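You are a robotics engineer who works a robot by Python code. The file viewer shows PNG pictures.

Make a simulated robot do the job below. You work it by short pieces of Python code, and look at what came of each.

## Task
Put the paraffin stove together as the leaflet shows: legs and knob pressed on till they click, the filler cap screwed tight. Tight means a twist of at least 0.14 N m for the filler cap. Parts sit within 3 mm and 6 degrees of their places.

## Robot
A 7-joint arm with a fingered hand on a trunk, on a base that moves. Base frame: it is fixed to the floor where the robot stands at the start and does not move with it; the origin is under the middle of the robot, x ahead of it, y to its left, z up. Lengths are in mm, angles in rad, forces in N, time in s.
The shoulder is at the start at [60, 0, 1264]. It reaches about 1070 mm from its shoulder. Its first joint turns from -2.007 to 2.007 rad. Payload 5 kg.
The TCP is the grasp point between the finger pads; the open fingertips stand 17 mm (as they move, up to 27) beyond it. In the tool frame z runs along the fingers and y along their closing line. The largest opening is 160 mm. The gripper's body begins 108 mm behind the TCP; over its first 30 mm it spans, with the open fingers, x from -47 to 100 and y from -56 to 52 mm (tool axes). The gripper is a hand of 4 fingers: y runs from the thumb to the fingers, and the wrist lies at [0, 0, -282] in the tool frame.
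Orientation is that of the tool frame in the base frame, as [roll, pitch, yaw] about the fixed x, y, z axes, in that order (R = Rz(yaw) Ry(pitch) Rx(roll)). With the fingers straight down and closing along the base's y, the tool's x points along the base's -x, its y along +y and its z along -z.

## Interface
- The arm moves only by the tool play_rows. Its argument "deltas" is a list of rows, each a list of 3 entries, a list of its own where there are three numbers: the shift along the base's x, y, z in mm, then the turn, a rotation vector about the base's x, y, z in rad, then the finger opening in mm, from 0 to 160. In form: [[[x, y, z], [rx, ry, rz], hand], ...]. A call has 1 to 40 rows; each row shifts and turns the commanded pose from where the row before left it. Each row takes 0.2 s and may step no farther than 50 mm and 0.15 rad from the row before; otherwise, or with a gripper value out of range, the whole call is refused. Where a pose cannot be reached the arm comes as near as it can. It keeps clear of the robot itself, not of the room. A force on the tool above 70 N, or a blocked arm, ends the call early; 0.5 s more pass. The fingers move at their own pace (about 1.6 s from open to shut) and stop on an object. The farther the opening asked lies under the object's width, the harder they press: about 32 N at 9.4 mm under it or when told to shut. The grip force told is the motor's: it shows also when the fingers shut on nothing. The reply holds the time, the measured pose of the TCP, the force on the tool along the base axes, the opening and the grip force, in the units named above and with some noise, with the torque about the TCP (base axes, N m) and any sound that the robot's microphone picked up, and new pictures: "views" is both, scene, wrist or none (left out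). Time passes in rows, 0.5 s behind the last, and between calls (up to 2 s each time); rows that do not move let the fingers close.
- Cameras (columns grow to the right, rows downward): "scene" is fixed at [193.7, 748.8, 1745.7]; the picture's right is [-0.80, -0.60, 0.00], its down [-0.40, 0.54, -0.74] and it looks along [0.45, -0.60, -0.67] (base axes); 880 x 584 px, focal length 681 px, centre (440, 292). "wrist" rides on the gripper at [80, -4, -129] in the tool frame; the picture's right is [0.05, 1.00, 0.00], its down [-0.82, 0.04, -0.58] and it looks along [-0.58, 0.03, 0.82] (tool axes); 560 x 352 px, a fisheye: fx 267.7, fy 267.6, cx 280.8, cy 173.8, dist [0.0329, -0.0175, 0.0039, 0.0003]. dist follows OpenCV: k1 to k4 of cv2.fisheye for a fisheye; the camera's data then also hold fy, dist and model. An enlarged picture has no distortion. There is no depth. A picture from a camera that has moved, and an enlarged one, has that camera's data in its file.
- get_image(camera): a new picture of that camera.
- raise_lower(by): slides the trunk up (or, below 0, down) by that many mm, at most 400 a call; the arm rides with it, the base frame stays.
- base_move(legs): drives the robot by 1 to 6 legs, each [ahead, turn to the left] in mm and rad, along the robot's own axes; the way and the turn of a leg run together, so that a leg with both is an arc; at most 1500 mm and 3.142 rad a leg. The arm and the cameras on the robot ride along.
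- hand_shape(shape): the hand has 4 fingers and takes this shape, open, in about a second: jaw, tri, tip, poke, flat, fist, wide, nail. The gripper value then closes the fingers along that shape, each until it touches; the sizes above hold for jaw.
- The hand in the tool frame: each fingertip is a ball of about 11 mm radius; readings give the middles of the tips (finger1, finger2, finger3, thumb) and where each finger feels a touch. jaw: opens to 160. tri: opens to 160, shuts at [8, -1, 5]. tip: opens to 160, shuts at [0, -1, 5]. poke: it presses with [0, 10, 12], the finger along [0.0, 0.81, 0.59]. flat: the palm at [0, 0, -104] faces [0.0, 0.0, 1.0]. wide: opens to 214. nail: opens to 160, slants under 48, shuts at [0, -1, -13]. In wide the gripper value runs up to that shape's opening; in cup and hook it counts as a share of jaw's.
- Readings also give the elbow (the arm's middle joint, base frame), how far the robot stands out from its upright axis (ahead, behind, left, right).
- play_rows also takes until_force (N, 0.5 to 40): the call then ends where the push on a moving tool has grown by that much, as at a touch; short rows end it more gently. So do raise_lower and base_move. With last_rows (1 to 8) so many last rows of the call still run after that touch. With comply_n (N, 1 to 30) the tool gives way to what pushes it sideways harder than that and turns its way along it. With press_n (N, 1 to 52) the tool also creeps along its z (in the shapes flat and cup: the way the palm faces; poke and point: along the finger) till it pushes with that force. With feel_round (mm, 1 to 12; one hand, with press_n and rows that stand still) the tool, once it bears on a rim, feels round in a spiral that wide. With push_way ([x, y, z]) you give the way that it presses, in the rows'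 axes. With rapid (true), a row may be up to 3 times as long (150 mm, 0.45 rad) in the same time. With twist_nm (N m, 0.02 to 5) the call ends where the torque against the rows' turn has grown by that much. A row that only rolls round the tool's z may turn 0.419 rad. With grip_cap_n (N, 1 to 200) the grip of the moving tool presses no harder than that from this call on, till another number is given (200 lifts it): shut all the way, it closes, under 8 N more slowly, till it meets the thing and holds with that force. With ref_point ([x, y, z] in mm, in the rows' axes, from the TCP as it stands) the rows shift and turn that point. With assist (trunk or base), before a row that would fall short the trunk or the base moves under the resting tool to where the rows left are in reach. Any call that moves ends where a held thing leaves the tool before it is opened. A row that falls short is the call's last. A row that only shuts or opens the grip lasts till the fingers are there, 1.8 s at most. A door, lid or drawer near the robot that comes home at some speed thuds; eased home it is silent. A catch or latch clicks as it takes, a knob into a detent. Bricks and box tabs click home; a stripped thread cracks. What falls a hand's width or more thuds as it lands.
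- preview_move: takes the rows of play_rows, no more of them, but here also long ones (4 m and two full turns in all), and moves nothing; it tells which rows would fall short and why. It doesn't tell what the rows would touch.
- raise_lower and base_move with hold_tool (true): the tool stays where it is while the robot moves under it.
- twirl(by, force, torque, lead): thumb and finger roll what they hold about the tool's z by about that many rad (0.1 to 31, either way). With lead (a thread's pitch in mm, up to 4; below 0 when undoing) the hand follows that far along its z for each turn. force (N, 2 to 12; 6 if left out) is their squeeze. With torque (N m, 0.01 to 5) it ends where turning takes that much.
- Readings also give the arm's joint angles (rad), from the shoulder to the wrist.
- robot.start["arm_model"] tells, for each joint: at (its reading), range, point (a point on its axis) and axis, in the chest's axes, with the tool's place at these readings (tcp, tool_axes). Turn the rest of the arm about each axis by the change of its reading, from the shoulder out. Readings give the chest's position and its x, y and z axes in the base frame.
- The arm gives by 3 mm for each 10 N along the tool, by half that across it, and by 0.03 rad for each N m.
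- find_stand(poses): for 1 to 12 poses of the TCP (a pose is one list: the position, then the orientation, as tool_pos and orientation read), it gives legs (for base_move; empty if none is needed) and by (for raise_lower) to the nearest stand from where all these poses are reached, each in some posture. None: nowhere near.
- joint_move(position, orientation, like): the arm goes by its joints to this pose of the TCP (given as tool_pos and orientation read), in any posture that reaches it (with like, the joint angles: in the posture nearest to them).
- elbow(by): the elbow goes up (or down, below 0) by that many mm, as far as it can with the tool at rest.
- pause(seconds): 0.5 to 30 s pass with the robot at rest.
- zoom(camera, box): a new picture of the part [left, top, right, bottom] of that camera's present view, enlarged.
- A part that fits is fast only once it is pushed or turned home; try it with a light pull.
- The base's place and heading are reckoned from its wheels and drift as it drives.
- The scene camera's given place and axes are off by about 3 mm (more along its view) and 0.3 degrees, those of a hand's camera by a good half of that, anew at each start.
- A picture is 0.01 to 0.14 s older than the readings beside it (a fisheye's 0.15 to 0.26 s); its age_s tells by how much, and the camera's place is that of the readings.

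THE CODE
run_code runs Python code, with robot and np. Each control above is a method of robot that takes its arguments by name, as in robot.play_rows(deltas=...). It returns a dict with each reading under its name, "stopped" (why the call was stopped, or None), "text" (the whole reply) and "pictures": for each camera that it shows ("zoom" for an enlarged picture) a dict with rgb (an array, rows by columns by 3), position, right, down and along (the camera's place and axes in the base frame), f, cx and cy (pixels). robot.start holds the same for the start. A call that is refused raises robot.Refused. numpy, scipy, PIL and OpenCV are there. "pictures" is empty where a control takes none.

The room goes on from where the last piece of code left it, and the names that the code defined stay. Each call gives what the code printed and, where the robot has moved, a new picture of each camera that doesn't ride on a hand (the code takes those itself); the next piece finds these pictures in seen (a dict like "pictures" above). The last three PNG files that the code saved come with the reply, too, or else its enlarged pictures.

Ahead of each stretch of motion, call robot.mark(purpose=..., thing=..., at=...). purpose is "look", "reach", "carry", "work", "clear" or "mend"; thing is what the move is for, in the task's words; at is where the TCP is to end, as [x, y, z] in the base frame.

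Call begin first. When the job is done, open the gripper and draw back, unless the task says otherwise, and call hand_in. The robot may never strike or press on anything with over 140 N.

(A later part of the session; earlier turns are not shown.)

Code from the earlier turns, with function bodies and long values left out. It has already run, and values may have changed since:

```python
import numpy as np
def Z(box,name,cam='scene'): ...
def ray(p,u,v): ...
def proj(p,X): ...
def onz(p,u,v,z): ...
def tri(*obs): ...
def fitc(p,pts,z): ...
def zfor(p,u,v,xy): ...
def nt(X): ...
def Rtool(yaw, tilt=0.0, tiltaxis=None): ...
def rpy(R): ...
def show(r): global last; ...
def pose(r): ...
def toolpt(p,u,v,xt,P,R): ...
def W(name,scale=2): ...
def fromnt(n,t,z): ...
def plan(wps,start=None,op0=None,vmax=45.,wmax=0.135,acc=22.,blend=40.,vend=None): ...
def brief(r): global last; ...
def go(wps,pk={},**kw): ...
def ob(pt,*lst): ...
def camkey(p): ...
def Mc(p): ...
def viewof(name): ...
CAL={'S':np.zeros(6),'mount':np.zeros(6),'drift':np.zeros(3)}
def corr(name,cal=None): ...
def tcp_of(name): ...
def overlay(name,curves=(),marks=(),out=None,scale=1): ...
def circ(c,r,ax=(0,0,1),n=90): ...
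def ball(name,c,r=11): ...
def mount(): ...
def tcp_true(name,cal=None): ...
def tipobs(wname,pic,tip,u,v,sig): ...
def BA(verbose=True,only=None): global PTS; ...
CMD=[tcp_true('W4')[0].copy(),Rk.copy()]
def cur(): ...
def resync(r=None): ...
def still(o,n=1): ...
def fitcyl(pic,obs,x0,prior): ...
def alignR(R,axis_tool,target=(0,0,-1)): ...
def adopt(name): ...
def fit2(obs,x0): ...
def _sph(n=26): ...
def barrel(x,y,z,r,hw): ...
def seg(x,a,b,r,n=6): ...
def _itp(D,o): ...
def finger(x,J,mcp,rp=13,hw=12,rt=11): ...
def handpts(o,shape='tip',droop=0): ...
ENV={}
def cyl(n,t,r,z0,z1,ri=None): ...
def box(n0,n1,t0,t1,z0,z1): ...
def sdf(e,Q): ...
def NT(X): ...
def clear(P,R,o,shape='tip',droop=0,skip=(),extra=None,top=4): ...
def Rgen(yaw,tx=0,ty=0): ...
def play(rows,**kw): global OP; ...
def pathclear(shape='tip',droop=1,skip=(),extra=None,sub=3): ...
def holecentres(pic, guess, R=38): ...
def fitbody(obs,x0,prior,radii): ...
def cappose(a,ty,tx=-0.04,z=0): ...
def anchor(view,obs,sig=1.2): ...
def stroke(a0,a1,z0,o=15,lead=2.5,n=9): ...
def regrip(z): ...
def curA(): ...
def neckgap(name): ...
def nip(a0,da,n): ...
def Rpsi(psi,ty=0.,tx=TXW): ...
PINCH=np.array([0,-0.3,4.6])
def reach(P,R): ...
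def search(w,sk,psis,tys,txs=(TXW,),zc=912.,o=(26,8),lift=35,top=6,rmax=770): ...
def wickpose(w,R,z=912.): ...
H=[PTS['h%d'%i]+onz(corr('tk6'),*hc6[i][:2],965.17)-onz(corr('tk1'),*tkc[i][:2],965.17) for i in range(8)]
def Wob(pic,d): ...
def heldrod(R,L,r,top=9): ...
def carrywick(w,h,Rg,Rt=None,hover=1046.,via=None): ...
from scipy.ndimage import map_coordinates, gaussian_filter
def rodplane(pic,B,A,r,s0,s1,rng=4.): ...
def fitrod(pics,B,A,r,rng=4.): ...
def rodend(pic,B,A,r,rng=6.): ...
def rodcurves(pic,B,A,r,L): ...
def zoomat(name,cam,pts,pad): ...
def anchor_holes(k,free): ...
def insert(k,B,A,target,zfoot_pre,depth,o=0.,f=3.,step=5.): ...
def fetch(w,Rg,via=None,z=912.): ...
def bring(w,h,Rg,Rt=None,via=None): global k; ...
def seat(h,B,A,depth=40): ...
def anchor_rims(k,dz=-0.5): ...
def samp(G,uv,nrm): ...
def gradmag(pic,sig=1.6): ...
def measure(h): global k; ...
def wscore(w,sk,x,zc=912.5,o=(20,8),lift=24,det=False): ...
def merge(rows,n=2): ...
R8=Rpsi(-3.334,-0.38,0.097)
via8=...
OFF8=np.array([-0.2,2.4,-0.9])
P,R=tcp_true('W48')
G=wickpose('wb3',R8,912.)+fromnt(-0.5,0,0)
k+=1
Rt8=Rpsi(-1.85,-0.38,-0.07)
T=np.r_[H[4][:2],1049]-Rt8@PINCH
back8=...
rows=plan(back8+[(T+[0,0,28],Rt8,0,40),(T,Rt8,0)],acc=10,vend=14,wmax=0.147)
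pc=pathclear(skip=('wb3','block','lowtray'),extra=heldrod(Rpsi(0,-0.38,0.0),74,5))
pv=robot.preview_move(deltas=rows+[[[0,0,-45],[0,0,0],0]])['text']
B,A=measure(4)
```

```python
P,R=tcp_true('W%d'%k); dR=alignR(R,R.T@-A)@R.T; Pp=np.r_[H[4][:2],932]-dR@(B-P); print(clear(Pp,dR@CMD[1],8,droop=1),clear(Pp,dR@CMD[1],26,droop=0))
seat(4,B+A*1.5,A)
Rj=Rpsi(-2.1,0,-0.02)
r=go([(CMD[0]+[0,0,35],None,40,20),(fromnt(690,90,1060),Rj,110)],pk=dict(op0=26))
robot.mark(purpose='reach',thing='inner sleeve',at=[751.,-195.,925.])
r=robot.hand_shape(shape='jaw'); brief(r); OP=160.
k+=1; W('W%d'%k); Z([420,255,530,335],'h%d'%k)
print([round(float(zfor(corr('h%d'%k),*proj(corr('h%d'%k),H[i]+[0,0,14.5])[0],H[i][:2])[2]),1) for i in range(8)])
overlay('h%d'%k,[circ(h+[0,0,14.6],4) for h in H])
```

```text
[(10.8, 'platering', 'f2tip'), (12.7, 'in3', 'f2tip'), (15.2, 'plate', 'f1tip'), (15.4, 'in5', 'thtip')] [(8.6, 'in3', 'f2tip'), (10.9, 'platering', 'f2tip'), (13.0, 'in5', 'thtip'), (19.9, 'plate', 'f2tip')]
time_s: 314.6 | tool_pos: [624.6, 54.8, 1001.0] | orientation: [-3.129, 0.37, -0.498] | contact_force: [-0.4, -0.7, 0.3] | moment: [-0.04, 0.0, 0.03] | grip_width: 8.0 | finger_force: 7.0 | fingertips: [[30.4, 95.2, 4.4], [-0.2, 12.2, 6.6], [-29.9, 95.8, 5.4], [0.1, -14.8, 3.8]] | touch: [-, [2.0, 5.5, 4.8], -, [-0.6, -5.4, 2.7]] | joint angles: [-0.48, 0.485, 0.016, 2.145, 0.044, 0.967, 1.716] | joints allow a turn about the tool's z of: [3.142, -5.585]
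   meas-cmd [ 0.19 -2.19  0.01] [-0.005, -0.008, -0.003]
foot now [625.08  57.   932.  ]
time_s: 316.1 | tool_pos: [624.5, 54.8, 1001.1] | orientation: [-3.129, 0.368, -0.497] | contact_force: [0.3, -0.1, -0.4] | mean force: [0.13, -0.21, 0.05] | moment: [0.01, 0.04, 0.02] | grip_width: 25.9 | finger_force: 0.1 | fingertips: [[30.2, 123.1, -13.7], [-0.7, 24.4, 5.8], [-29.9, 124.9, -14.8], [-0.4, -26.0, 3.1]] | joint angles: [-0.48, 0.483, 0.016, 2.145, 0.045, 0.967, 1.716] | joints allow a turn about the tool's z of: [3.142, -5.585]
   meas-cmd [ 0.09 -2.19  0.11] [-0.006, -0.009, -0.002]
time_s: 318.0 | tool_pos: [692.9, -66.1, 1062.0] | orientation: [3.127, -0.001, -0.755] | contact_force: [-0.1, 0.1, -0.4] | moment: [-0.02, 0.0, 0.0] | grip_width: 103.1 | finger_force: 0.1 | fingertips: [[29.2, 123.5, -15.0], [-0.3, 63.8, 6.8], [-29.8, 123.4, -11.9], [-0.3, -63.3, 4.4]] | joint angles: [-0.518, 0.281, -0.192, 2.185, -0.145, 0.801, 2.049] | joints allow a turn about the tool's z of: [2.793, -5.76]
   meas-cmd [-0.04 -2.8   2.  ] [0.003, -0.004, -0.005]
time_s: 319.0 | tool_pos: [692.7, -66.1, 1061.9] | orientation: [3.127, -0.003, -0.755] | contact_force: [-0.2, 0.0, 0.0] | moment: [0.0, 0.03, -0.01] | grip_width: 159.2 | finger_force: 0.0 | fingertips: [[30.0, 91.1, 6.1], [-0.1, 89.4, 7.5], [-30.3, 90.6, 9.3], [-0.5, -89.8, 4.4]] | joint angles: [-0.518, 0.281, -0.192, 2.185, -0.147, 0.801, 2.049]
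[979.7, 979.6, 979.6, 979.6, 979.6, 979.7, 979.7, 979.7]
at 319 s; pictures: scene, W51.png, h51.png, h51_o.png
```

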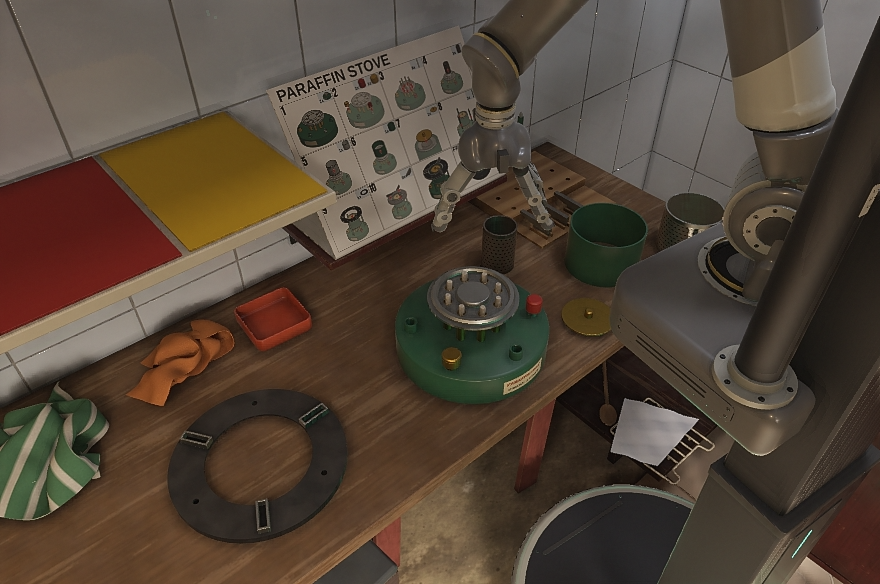

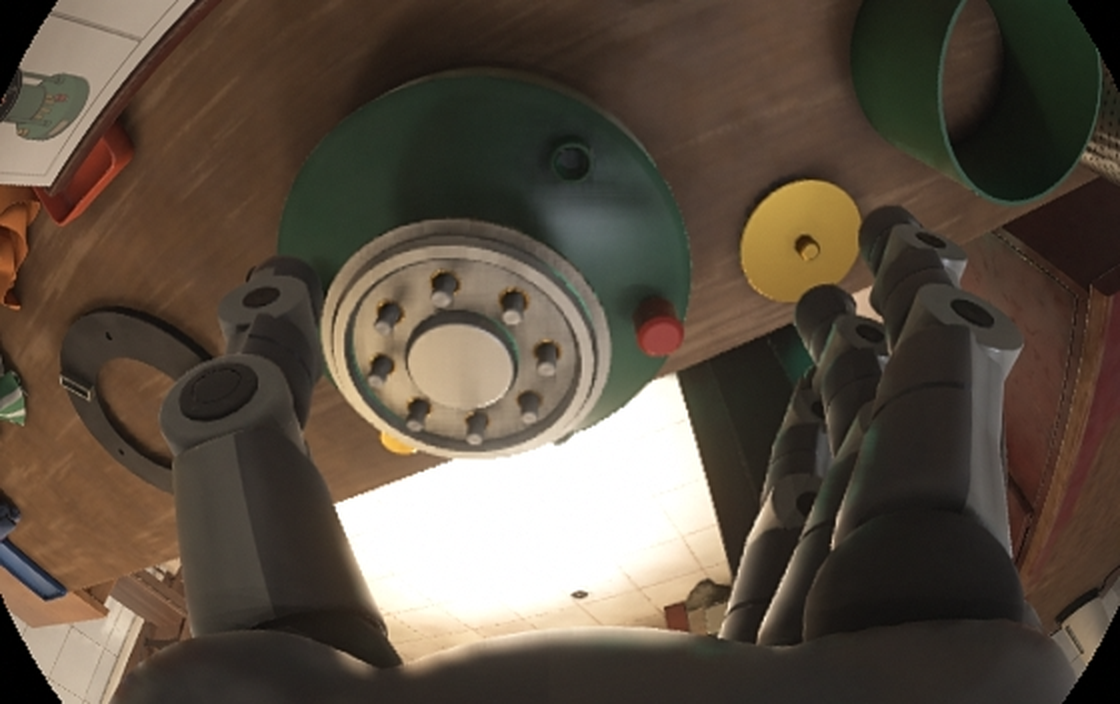

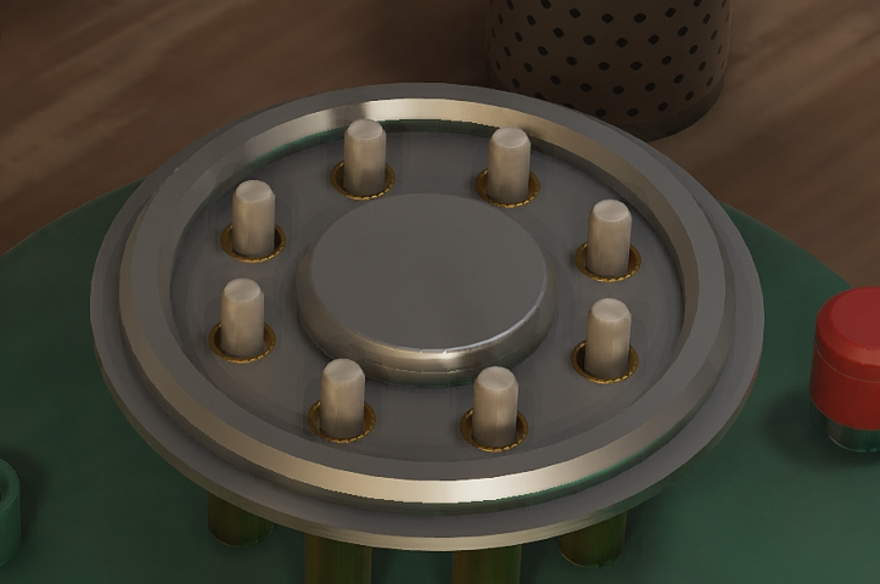

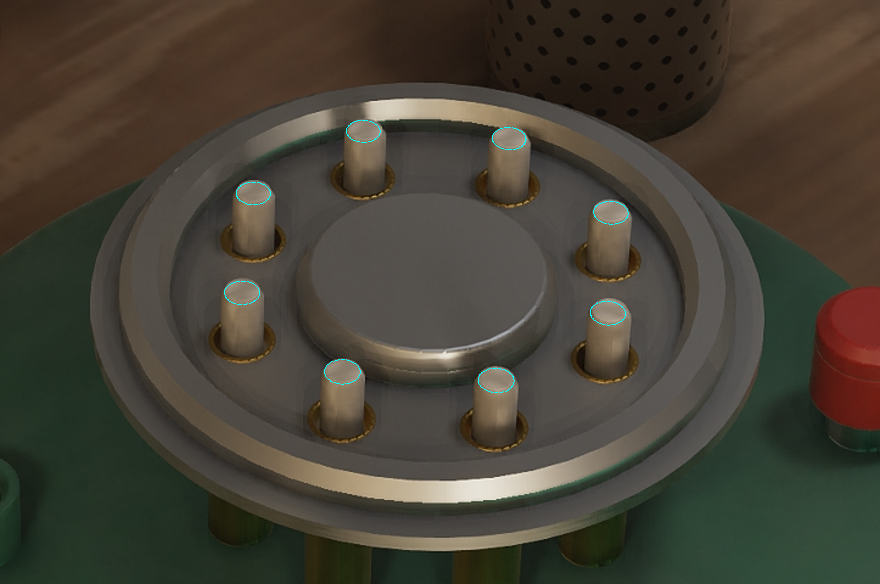

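```python
_G={}
def GM(pic,sig):
    if (pic,sig) not in _G: _G[(pic,sig)]=gradmag(pic,sig)
    return _G[(pic,sig)]
def circscore(pic,p,c,r,sig,ax=(0,0,1),arc=None,n=120):
    X=circ(c,r,ax,n); uv=proj(p,X); tg=np.roll(uv,-1,0)-np.roll(uv,1,0); nr=np.c_[tg[:,1],-tg[:,0]]; nr/=np.linalg.norm(nr,axis=1)[:,None]
    gx,gy=GM(pic,sig); co=[uv[:,1],uv[:,0]]
    v=np.stack([map_coordinates(gx[...,i],co,order=1)*nr[:,0]+map_coordinates(gy[...,i],co,order=1)*nr[:,1] for i in range(3)],-1)
    s=np.sqrt(np.linalg.norm(v,axis=1)*sig)
    if arc:
        d=p['position']-c; d[2]=0; d/=np.linalg.norm(d); m=((X-c)@d/r)*arc[0]>arc[1]; return s[m].mean()
    return s.mean()
def maximize(f,x0,step,sigs=(4,2,1.2),iters=220,seed=0):
    rg=np.random.default_rng(seed); x=np.array(x0,float); step=np.array(step,float)
    for j,sg in enumerate(sigs):
        b=f(x,sg)
        for it in range(iters):
            y=x+rg.normal(size=len(x))*step*(0.5**j)*(1 if it<iters/2 else .3)*(rg.random(len(x))<0.6); g=f(y,sg)
            if g>b: x,b=y,g
    return x,b
def fitrim(pics,x0,wall=3.0):
    ps={p:corr(p) for p in pics}
    f=lambda x,sg: sum(circscore(p,ps[p],x[:3],x[3],sg)+circscore(p,ps[p],x[:3],x[3]-x[4],sg) for p in pics)-0.01*(x[4]-wall)**2
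    x,b=maximize(f,np.r_[x0,wall],[1,1,1,.5,.2]); print(x,nt(x[:3]),round(b,2)); return x
ISx=fitrim(['is','w39e','w3f'],[751,-195,940.4,34.4])
Z([410,0,560,110],'w51c','wrist'); anchor_rims(51)
CSx=fitrim(['cs','w51c'],[581,-323.7,941,75.5])
OSx=fitrim(['os','w2d','w3g'],[464.4,-479.5,940,59.2])
TCw=np.mean(H,0); print('centre',TCw)
overlay('w39e',[circ(ISx[:3],ISx[3]),circ(ISx[:3],ISx[3]-ISx[4])]); overlay('w51c',[circ(CSx[:3],CSx[3]),circ(CSx[:3],CSx[3]-CSx[4])])
overlay('tk6',[circ(TCw+[0,0,z],r,n=160) for r,z in((30.3,0),(27.3,9),(60.3,0),(63,9),(68,9),(71.5,5),(79,0))])
```

```text
[ 751.62 -194.93  939.68   34.07    3.24] [776.04 -25.59 939.68] 3.8
rims [0.087, 0.2, 0.5, 0.0]
[ 581.64 -322.81  941.32   73.7     2.52] [ 638.21 -187.59  941.32] 1.85
[ 464.65 -479.85  939.89   55.9     0.49] [ 558.45 -366.43  939.89] 3.25
centre [661.88  30.67 965.15]
at 319 s; pictures: w39e_o.png, w51c_o.png, tk6_o.png
```

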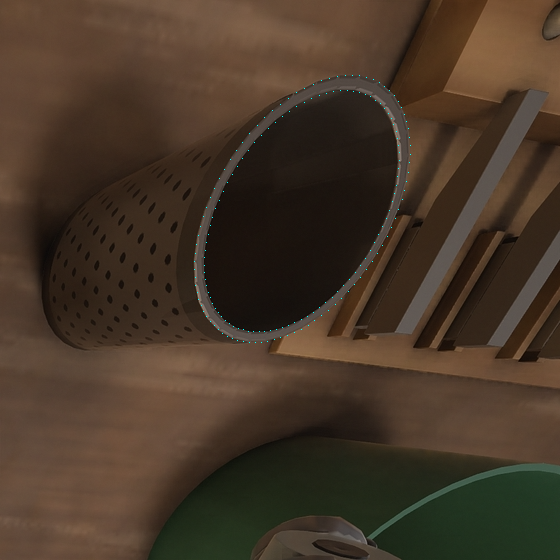

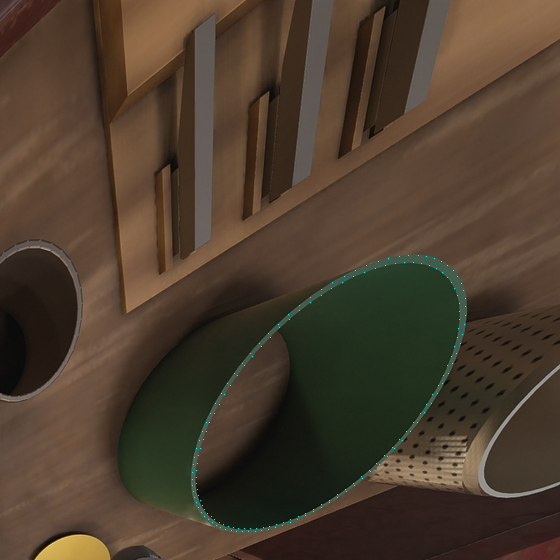

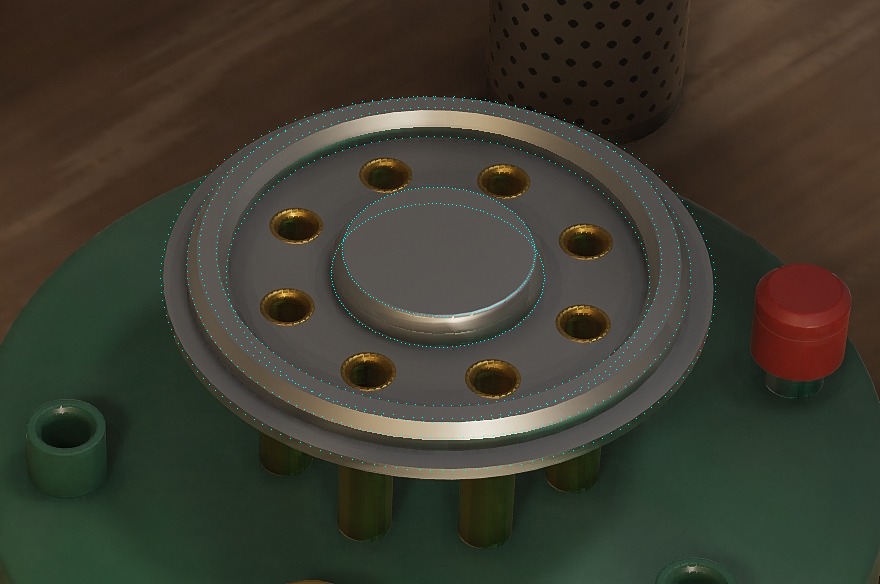

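```python
P,R=tcp_true('W51'); print(P-CMD[0]); CMD[0]=0.6*P+0.4*CMD[0]
ENV['inner']=cyl(*nt(ISx[:3])[:2],34,840,940,31); ENV['casing']=cyl(638.2,-187.6,75.2,840,941,72); ENV['outer']=cyl(558.4,-366.4,59,840,940,56)
Gi=np.r_[ISx[:2],926.5]
rows=plan([(Gi+[0,0,62],Rj,92,35),(Gi,Rj,88)],op0=160,vend=10); pc=pathclear(shape='jaw'); print(len(rows),pc); assert pc[0][0]>3
r=play(rows)
r=play(still(36,1),grip_cap_n=12)
k+=1; W('W%d'%k); Z([460,170,550,280],'h%d'%k)
```

```text
[ 0.98 -0.75  0.93]
9 [(7.7, 9, 'leaflet', 'cam'), (9.8, 8, 'inner', 'f2tip'), (15.9, 9, 'shelf', 'th'), (67.4, 2, 'platering', 'thtip'), (71.2, 2, 'plate', 'thtip')]
time_s: 321.3 | tool_pos: [750.5, -198.3, 926.6] | orientation: [3.123, -0.006, -0.751] | contact_force: [0.1, -0.2, -0.2] | moment: [0.02, 0.01, 0.03] | grip_width: 90.0 | finger_force: 0.0 | fingertips: [[29.6, 54.2, 6.9], [-0.2, 53.5, 6.4], [-29.5, 53.7, 6.5], [0.0, -59.1, 3.5]] | joint angles: [-0.201, 0.696, -0.141, 1.96, 0.002, 0.579, 1.784] | joints allow a turn about the tool's z of: [2.443, -5.585]
   meas-cmd [-1.12 -3.37  0.1 ] [-0.003, -0.005, -0.001]
time_s: 322.8 | tool_pos: [750.5, -198.4, 926.8] | orientation: [3.123, -0.006, -0.752] | contact_force: [0.9, -0.4, -0.1] | mean force: [-0.17, -0.26, -0.13] | moment: [0.05, -0.02, -0.01] | grip_width: 36.0 | finger_force: 0.1 | fingertips: [[29.2, 28.5, 6.1], [0.3, 28.0, 5.7], [-30.0, 28.3, 5.8], [-0.3, -30.8, 4.1]] | joint angles: [-0.202, 0.696, -0.143, 1.96, 0.002, 0.579, 1.784] | joints allow a turn about the tool's z of: [2.443, -5.585]
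   meas-cmd [-1.12 -3.47  0.3 ] [-0.003, -0.005, -0.002]
at 323 s; pictures: scene, W52.png, h52.png
```

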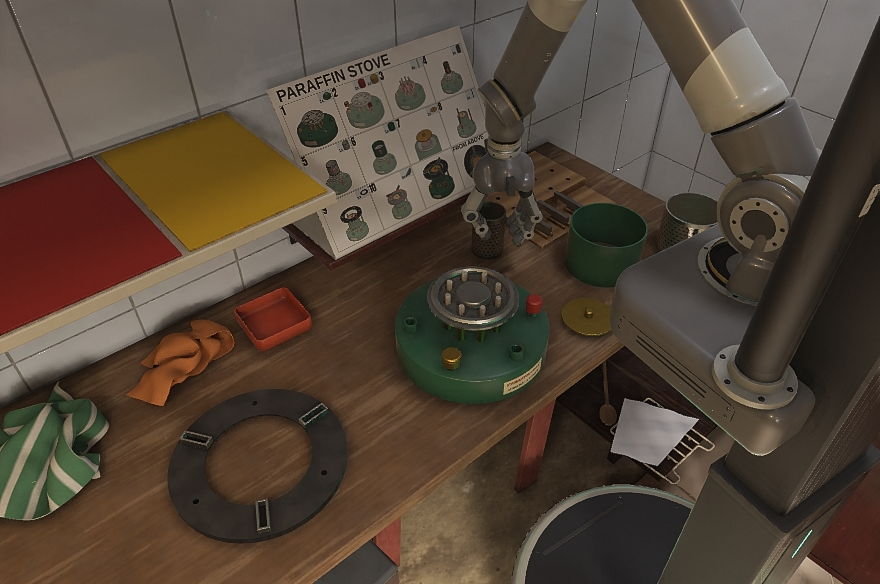

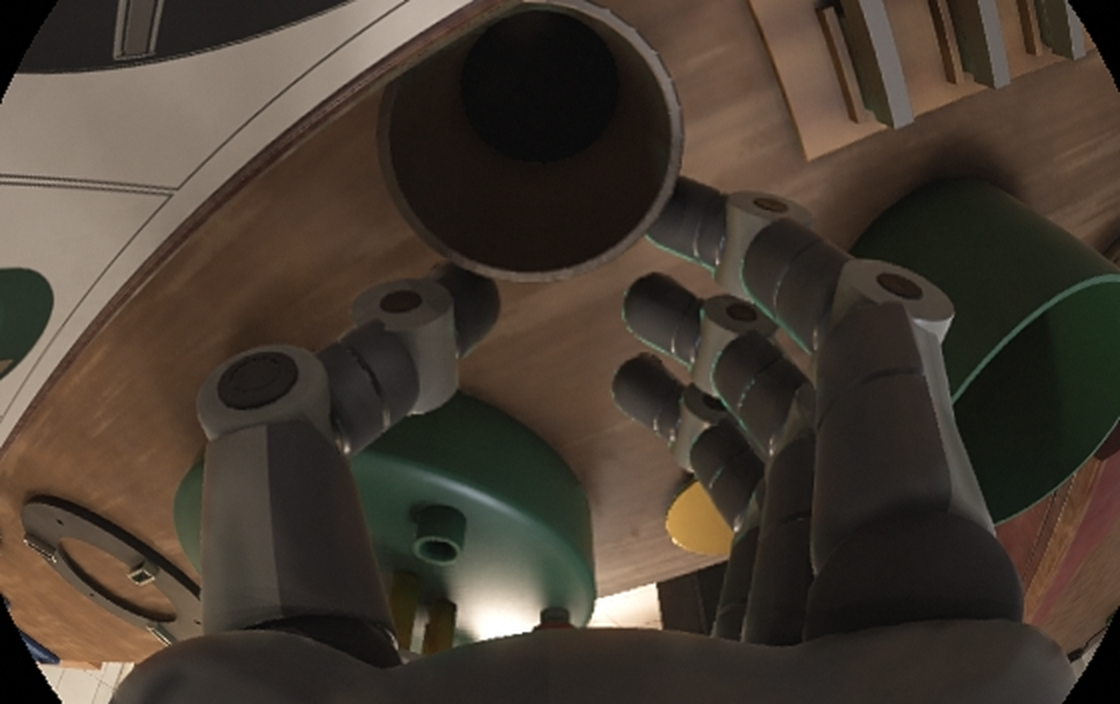

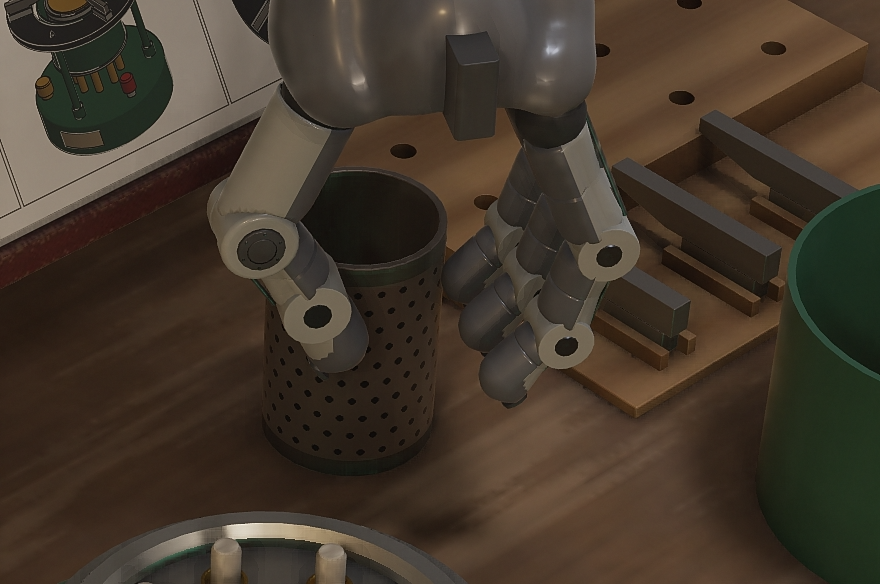

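```python
Z([170,0,370,160],'w52a','wrist'); CAL['w52']=np.array([0,0.8,-0.5,0,0,0.])
c0=fitc(corr('h52'),[(447,215),(400,177),(350,168),(425,252),(370,269)],939.7); print(c0)
ISy=fitrim(['h52','w52a'],[*c0[0],939.7,34.])
P,R=tcp_true('W52'); print(P-CMD[0],'sleeve in tool',R.T@(ISy[:3]-P),'moved',nt(ISy[:3]-ISx[:3]))
overlay('w52a',[circ(ISy[:3],34),circ(ISy[:3],31)]); overlay('h52',[circ(ISy[:3],34),circ(ISy[:3]-[0,0,99.7],34)])
ENV['inner']=cyl(*nt(ISy[:3])[:2],34,840,940,31)
for psi in(-2.1,-1.9,-1.7,-1.5,-1.3):
    print(psi,[(ty,)+min(clear(np.r_[ISy[:2],922]-Rpsi(psi,ty,-0.02)@PINCH,Rpsi(psi,ty,-0.02),o,shape='jaw',skip=('inner',),top=1)[0] for o in(62,88)) for ty in(0,0.2,0.3,0.4,0.5)])
```

```text
(array([ 795.46, -223.26]), np.float64(33.02), array([ 0.8, -0.8,  0.4, -0.5,  0.1]))
[ 795.53 -221.8   940.86   33.95    2.96] [824.77 -42.19 940.86] 1.67
[0.28 0.31 0.21] sleeve in tool [ 50.49  -9.76 -14.09] moved [ 48.73 -16.6    1.18]
-2.1 [(0, -34.6, 'leaflet', 'cam'), (0.2, -14.4, 'shelf', 'th'), (0.3, -10.0, 'shelf', 'th'), (0.4, -10.0, 'shelf', 'th'), (0.5, -7.6, 'shelf', 'th')]
-1.9 [(0, -37.8, 'leaflet', 'cam'), (0.2, -8.5, 'leaflet', 'cam'), (0.3, -0.9, 'shelf', 'th'), (0.4, 4.2, 'shelf', 'th'), (0.5, 6.9, 'leaflet', 'th')]
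-1.7 [(0, -37.7, 'leaflet', 'cam'), (0.2, -7.3, 'leaflet', 'cam'), (0.3, 0.8, 'leaflet', 'f1'), (0.4, 3.7, 'leaflet', 'f1'), (0.5, 5.5, 'leaflet', 'f1')]
-1.5 [(0, -35.9, 'leaflet', 'cam'), (0.2, -11.1, 'shelf', 'f1'), (0.3, -8.3, 'shelf', 'f1'), (0.4, -5.5, 'shelf', 'f1'), (0.5, -3.0, 'shelf', 'f1')]
-1.3 [(0, -34.9, 'leaflet', 'cam'), (0.2, -18.3, 'shelf', 'f1'), (0.3, -18.5, 'shelf', 'f1'), (0.4, -14.4, 'shelf', 'f1'), (0.5, -12.0, 'shelf', 'f1')]
at 323 s; pictures: w52a.png, w52a_o.png, h52_o.png
```

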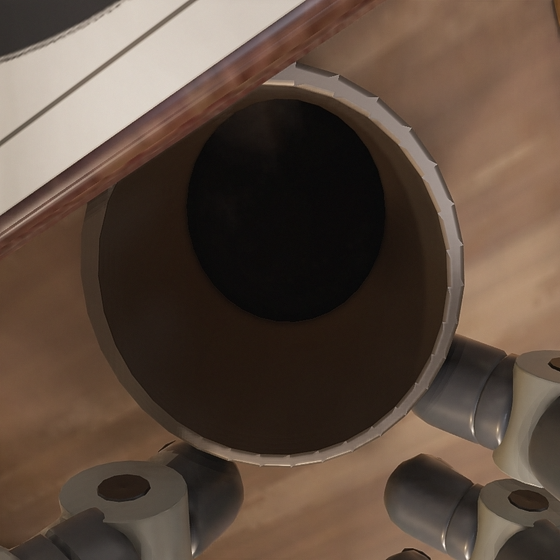

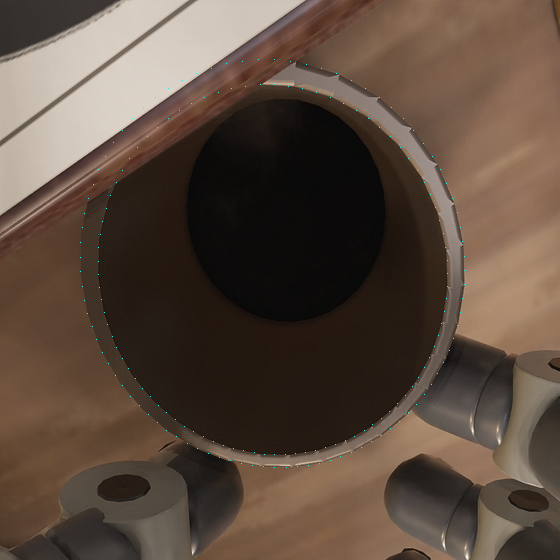

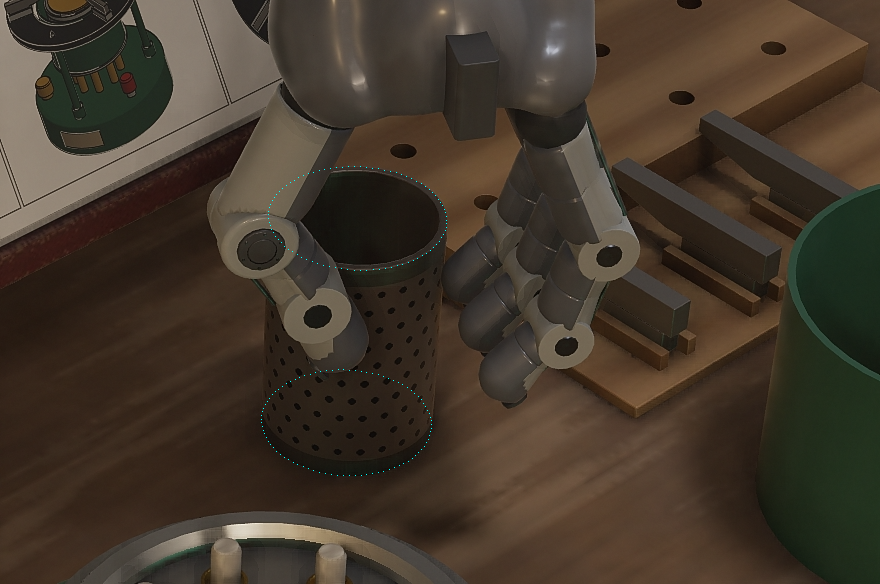

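```python
CMD[0]=P.copy()
for psi,ty in((-1.8,0.5),(-1.8,0.6),(-1.85,0.65),(-1.8,0.7)):
    R=Rpsi(psi,ty,-0.02); print(psi,ty,[clear(np.r_[ISy[:2],z]-R@PINCH,R,o,shape='jaw',skip=('inner',),top=2) for o,z in((88,920),(62,932))])
Ri=Rpsi(-1.82,0.6,-0.02); Gi=np.r_[ISy[:2],920]-Ri@[0,-1,4.6]
wps=[(CMD[0]+CMD[1]@[0,-7,0],None,92,0),(Gi+fromnt(-22,3,3),Rpsi(-1.9,0.45,-0.02),92,20),(Gi,Ri,88)]
rows=plan(wps,op0=36,vmax=20,acc=10); print(len(rows),pathclear(shape='jaw'),robot.preview_move(deltas=rows)['text'])
for psi in(-0.6,-0.3,0,0.3):
    R=Rpsi(psi,0.6,-0.02); print(psi,reach(np.r_[TCw[:2],1045]-R@PINCH,R),reach(np.r_[TCw[:2],1085]-R@PINCH,R))
```

```text
-1.8 0.5 [[(9.1, 'leaflet', 'f1'), (13.1, 'shelf', 'f1')], [(5.1, 'leaflet', 'f1'), (5.9, 'shelf', 'f1')]]
-1.8 0.6 [[(13.0, 'leaflet', 'th'), (15.1, 'shelf', 'f1')], [(7.0, 'shelf', 'f1tip'), (8.9, 'leaflet', 'f1')]]
-1.85 0.65 [[(12.7, 'leaflet', 'f1'), (18.3, 'shelf', 'th')], [(8.6, 'leaflet', 'f1'), (8.8, 'shelf', 'f1tip')]]
-1.8 0.7 [[(12.5, 'leaflet', 'f1'), (17.1, 'shelf', 'f1')], [(7.0, 'shelf', 'f1tip'), (8.1, 'leaflet', 'f1')]]
10 [(-1.2, 1, 'inner', 'f1tip'), (5.3, 3, 'leaflet', 'cam'), (13.1, 4, 'shelf', 'th')] every row is in reach
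fingertips at the last pose, as now bent (base frame): [[804.0, -263.0, 937.0], [782.0, -251.0, 920.0], [760.0, -240.0, 902.0], [808.0, -198.0, 920.0]]
-0.6 266.19744178245736 271.92107021217095
-0.3 306.52051944468127 311.5041239766255
0 353.65694788298606 357.98495387336703
0.3 401.7917210994091 405.6064318496848
at 323 s; pictures: scene
```

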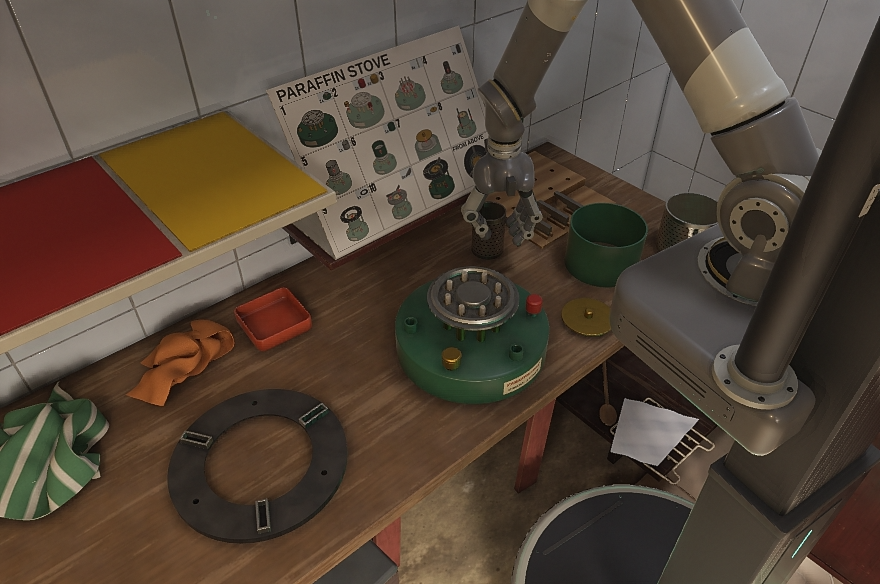

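```python
robot.mark(purpose='mend',thing='inner sleeve',at=[float(v) for v in Gi])
wps=[(Gi+fromnt(-26,6,4),Rpsi(-1.9,0.45,-0.02),92,20),(Gi,Ri,86)]
rows=plan(wps,op0=92,vmax=20,acc=10); pc=pathclear(shape='jaw'); print(pc); assert pc[0][0]>3
r=play(still(92,1)+rows)
k+=1; W('W%d'%k); Z([170,60,400,290],'w%da'%k,'wrist'); Z([450,170,560,280],'h%d'%k)
CAL['w%d'%k]=np.array([0,0.8,-0.5,0,0,0.]); P,R=tcp_true('W%d'%k); print(P-CMD[0],R.T@(np.r_[ISy[:2],920]-P))
overlay('w%da'%k,[circ(ISy[:3],34),circ(ISy[:3],31)])
```

```text
[(8.6, 1, 'leaflet', 'cam'), (9.3, 7, 'inner', 'thtip'), (15.8, 1, 'shelf', 'th')]
time_s: 325.5 | tool_pos: [791.8, -224.1, 923.5] | orientation: [3.122, -0.602, -0.464] | contact_force: [-0.1, -0.5, 0.3] | moment: [0.0, 0.02, -0.01] | grip_width: 86.7 | finger_force: 0.1 | fingertips: [[30.3, 54.2, 6.3], [-0.1, 53.9, 6.3], [-30.2, 54.1, 6.9], [0.1, -55.9, 3.9]] | joint angles: [-0.403, 0.723, -0.298, 2.269, 0.164, -0.457, 1.99] | joints allow a turn about the tool's z of: [2.618, -4.712]
   meas-cmd [-0.99 -2.65 -0.32] [0.002, -0.004, -0.005]
[-0.49 -1.4  -0.94] [ 0.36 -2.45  3.69]
at 325 s; pictures: scene, w53a.png, h53.png, w53a_o.png
```

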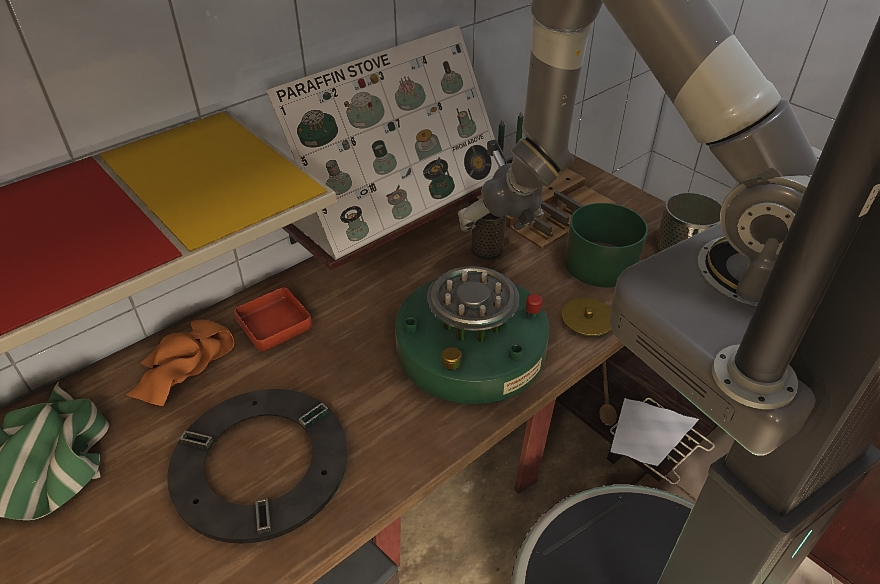

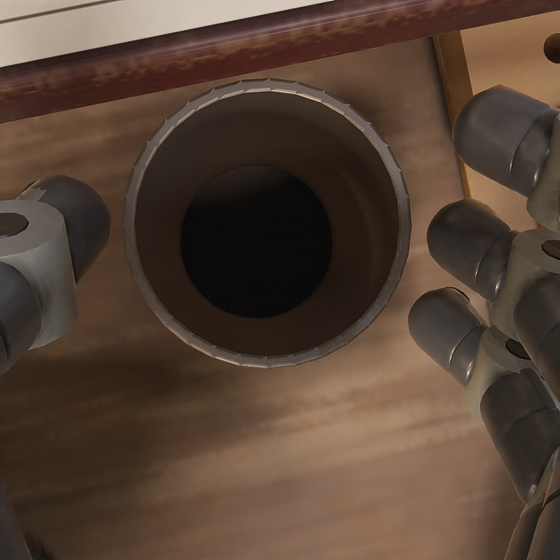

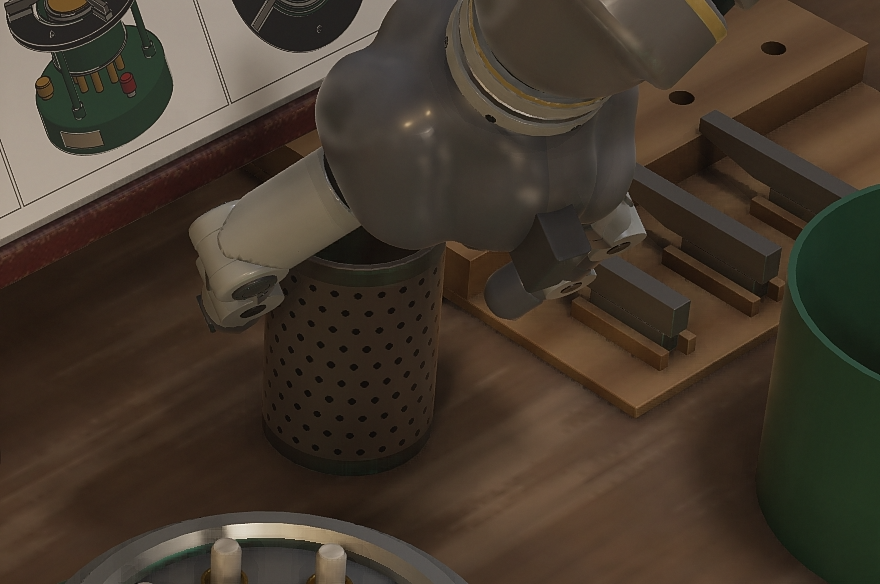

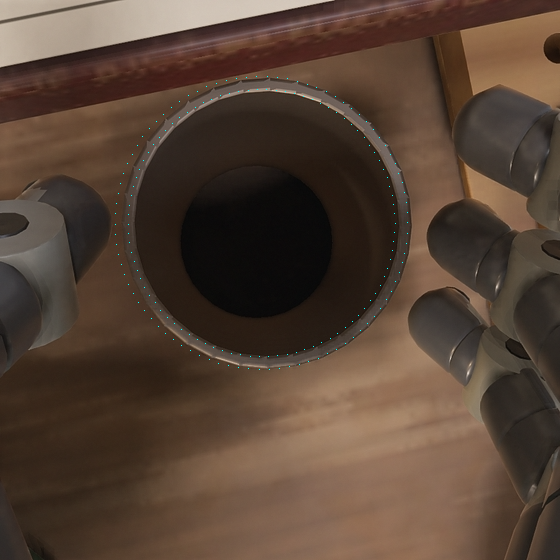

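```python
r=play([[[0,0,0],[0,0,0],78.],[[0,0,0],[0,0,0],70.],[[0,0,0],[0,0,0],61.]],grip_cap_n=14)
k+=1; W('W%d'%k); Z([170,60,400,290],'w%da'%k,'wrist')
```

```text
time_s: 327.8 | tool_pos: [791.9, -223.8, 923.2] | orientation: [3.122, -0.602, -0.464] | contact_force: [0.0, -0.3, 0.7] | mean force: [0.08, -0.01, -0.14] | moment: [0.02, 0.0, -0.02] | grip_width: 60.2 | finger_force: 3.5 | fingertips: [[30.3, 40.0, 6.3], [-0.2, 47.3, 6.2], [-30.0, 39.5, 5.6], [0.3, -40.5, 4.0]] | touch: [[25.4, 32.6, 2.4], [1.3, 38.2, 6.4], -, [-1.3, -29.5, 2.9]] | joint angles: [-0.405, 0.723, -0.298, 2.267, 0.166, -0.459, 1.99] | joints allow a turn about the tool's z of: [2.618, -4.712]
   meas-cmd [-0.89 -2.35 -0.62] [0.002, -0.004, -0.005]
at 328 s; pictures: scene, W54.png, w54a.png
```

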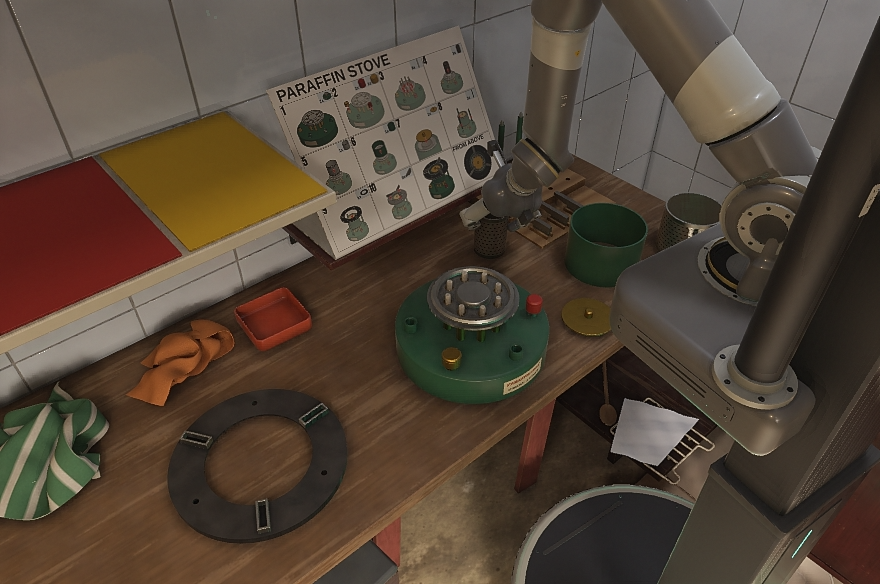

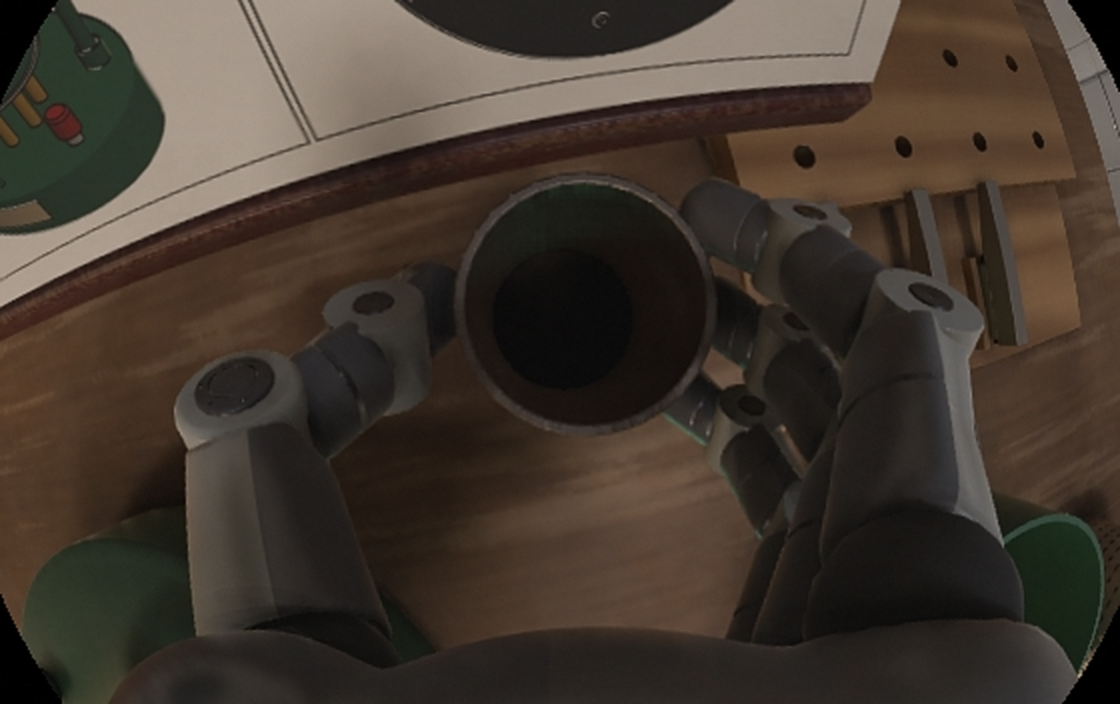

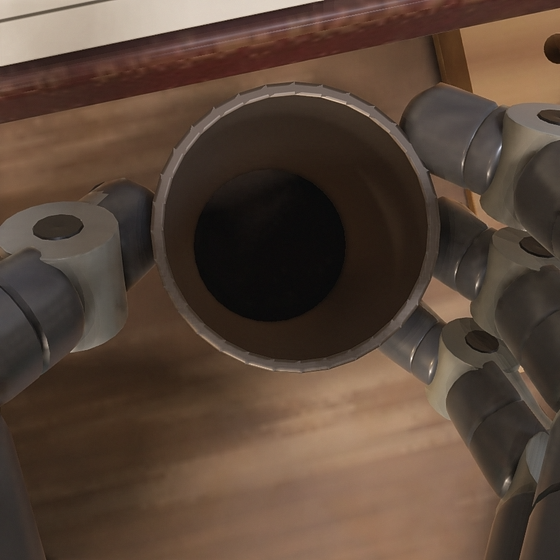

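```python
r=play(still(57,1),grip_cap_n=10)
k+=1; W('W%d'%k); Z([170,60,400,290],'w%da'%k,'wrist')
```

```text
time_s: 328.5 | tool_pos: [791.8, -223.8, 923.2] | orientation: [3.122, -0.602, -0.464] | contact_force: [-0.1, -0.1, 0.7] | mean force: [0.16, 0.03, -0.07] | moment: [-0.03, 0.05, 0.01] | grip_width: 58.7 | finger_force: 8.3 | fingertips: [[30.6, 38.9, 5.9], [0.8, 46.6, 5.7], [-29.4, 39.3, 5.3], [0.3, -40.5, 4.0]] | touch: [[26.1, 31.4, 2.9], [1.5, 37.0, 7.0], [-26.1, 31.1, 8.5], [-0.8, -29.6, 3.2]] | joint angles: [-0.405, 0.723, -0.298, 2.267, 0.166, -0.457, 1.99] | joints allow a turn about the tool's z of: [2.618, -4.712]
   meas-cmd [-0.99 -2.35 -0.62] [0.002, -0.004, -0.005]
at 328 s; pictures: scene, W55.png, w55a.png
```

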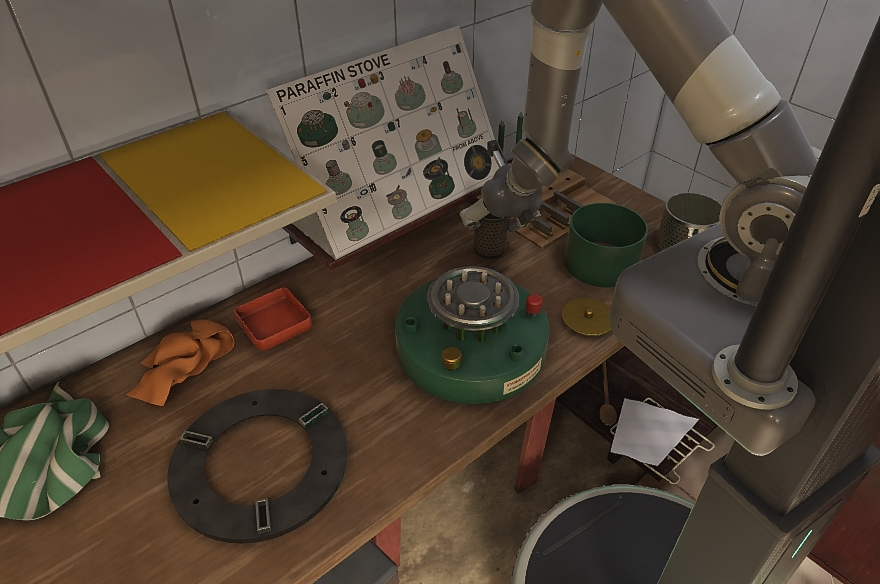

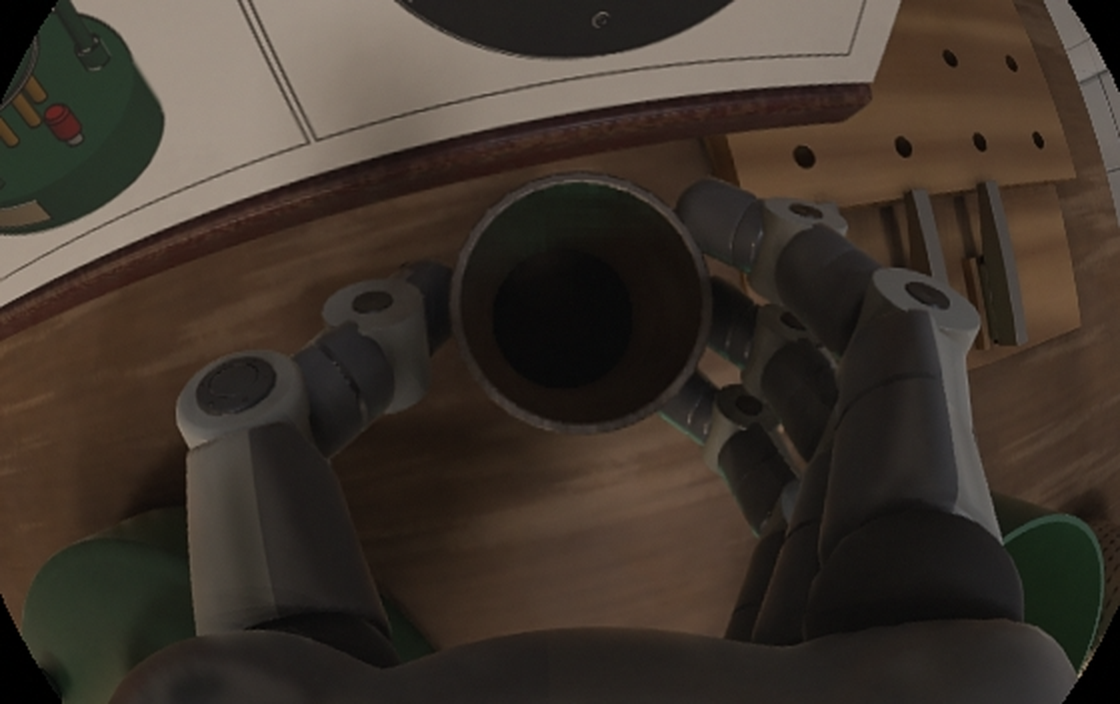

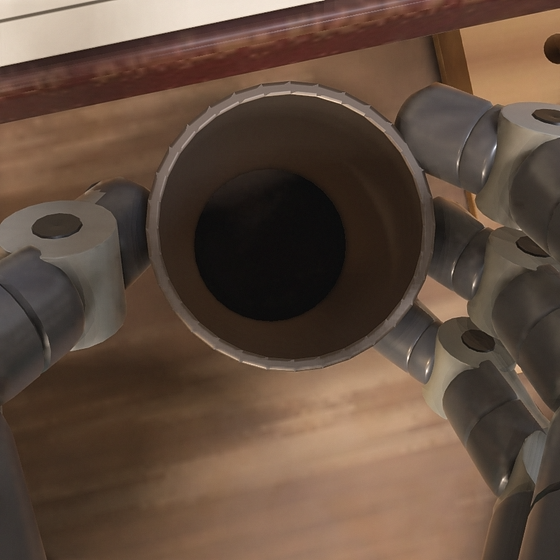

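```python
def heldtube(P,R,top,r,Hh):
    X=np.concatenate([circ(np.array(top)-[0,0,z],r-1,n=28) for z in np.linspace(1,Hh-1,5)]); return np.c_[(X-P)@R,np.ones(len(X))]
Pg,Rg=cur(); topI=np.r_[ISy[:2],940]+Rg@[0,3.5,0]; HI=heldtube(Pg,Rg,topI,34,100); del ENV['inner']
robot.mark(purpose='carry',thing='inner sleeve',at=[float(TCw[0]),float(TCw[1]),1048.])
rows=plan([(Pg+fromnt(-3,0,12),None,57,8),(Pg+fromnt(-50,5,35),None,57)],vmax=20,acc=8); print(pathclear(shape='jaw',extra=HI,skip=('table',)))
r=play(rows+still(57,2))
k+=1; W('W%d'%k)
```

```text
[(8.8, 2, 'leaflet', 'f1'), (10.2, 3, 'shelf', 'held'), (48.7, 5, 'casing', 'f3'), (52.6, 1, 'lowtray', 'held')]
time_s: 330.2 | tool_pos: [743.8, -208.9, 959.2] | orientation: [3.124, -0.602, -0.464] | contact_force: [0.5, -1.0, -2.0] | mean force: [-0.24, -0.23, -0.98] | moment: [0.0, -0.01, -0.01] | grip_width: 58.8 | finger_force: 6.0 | fingertips: [[30.6, 38.9, 5.9], [0.8, 46.6, 5.7], [-29.4, 39.3, 5.3], [0.3, -40.5, 4.0]] | touch: [[26.4, 30.7, 3.1], [0.8, 38.1, 7.6], [-26.4, 31.6, 9.2], [-1.6, -29.6, 2.6]] | joint angles: [-0.471, 0.579, -0.349, 2.435, 0.18, -0.48, 1.983] | joints allow a turn about the tool's z of: [2.269, -5.236]
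   meas-cmd [-1.3  -3.28  0.38] [0.004, -0.004, -0.004]
at 330 s; pictures: scene, W56.png
```

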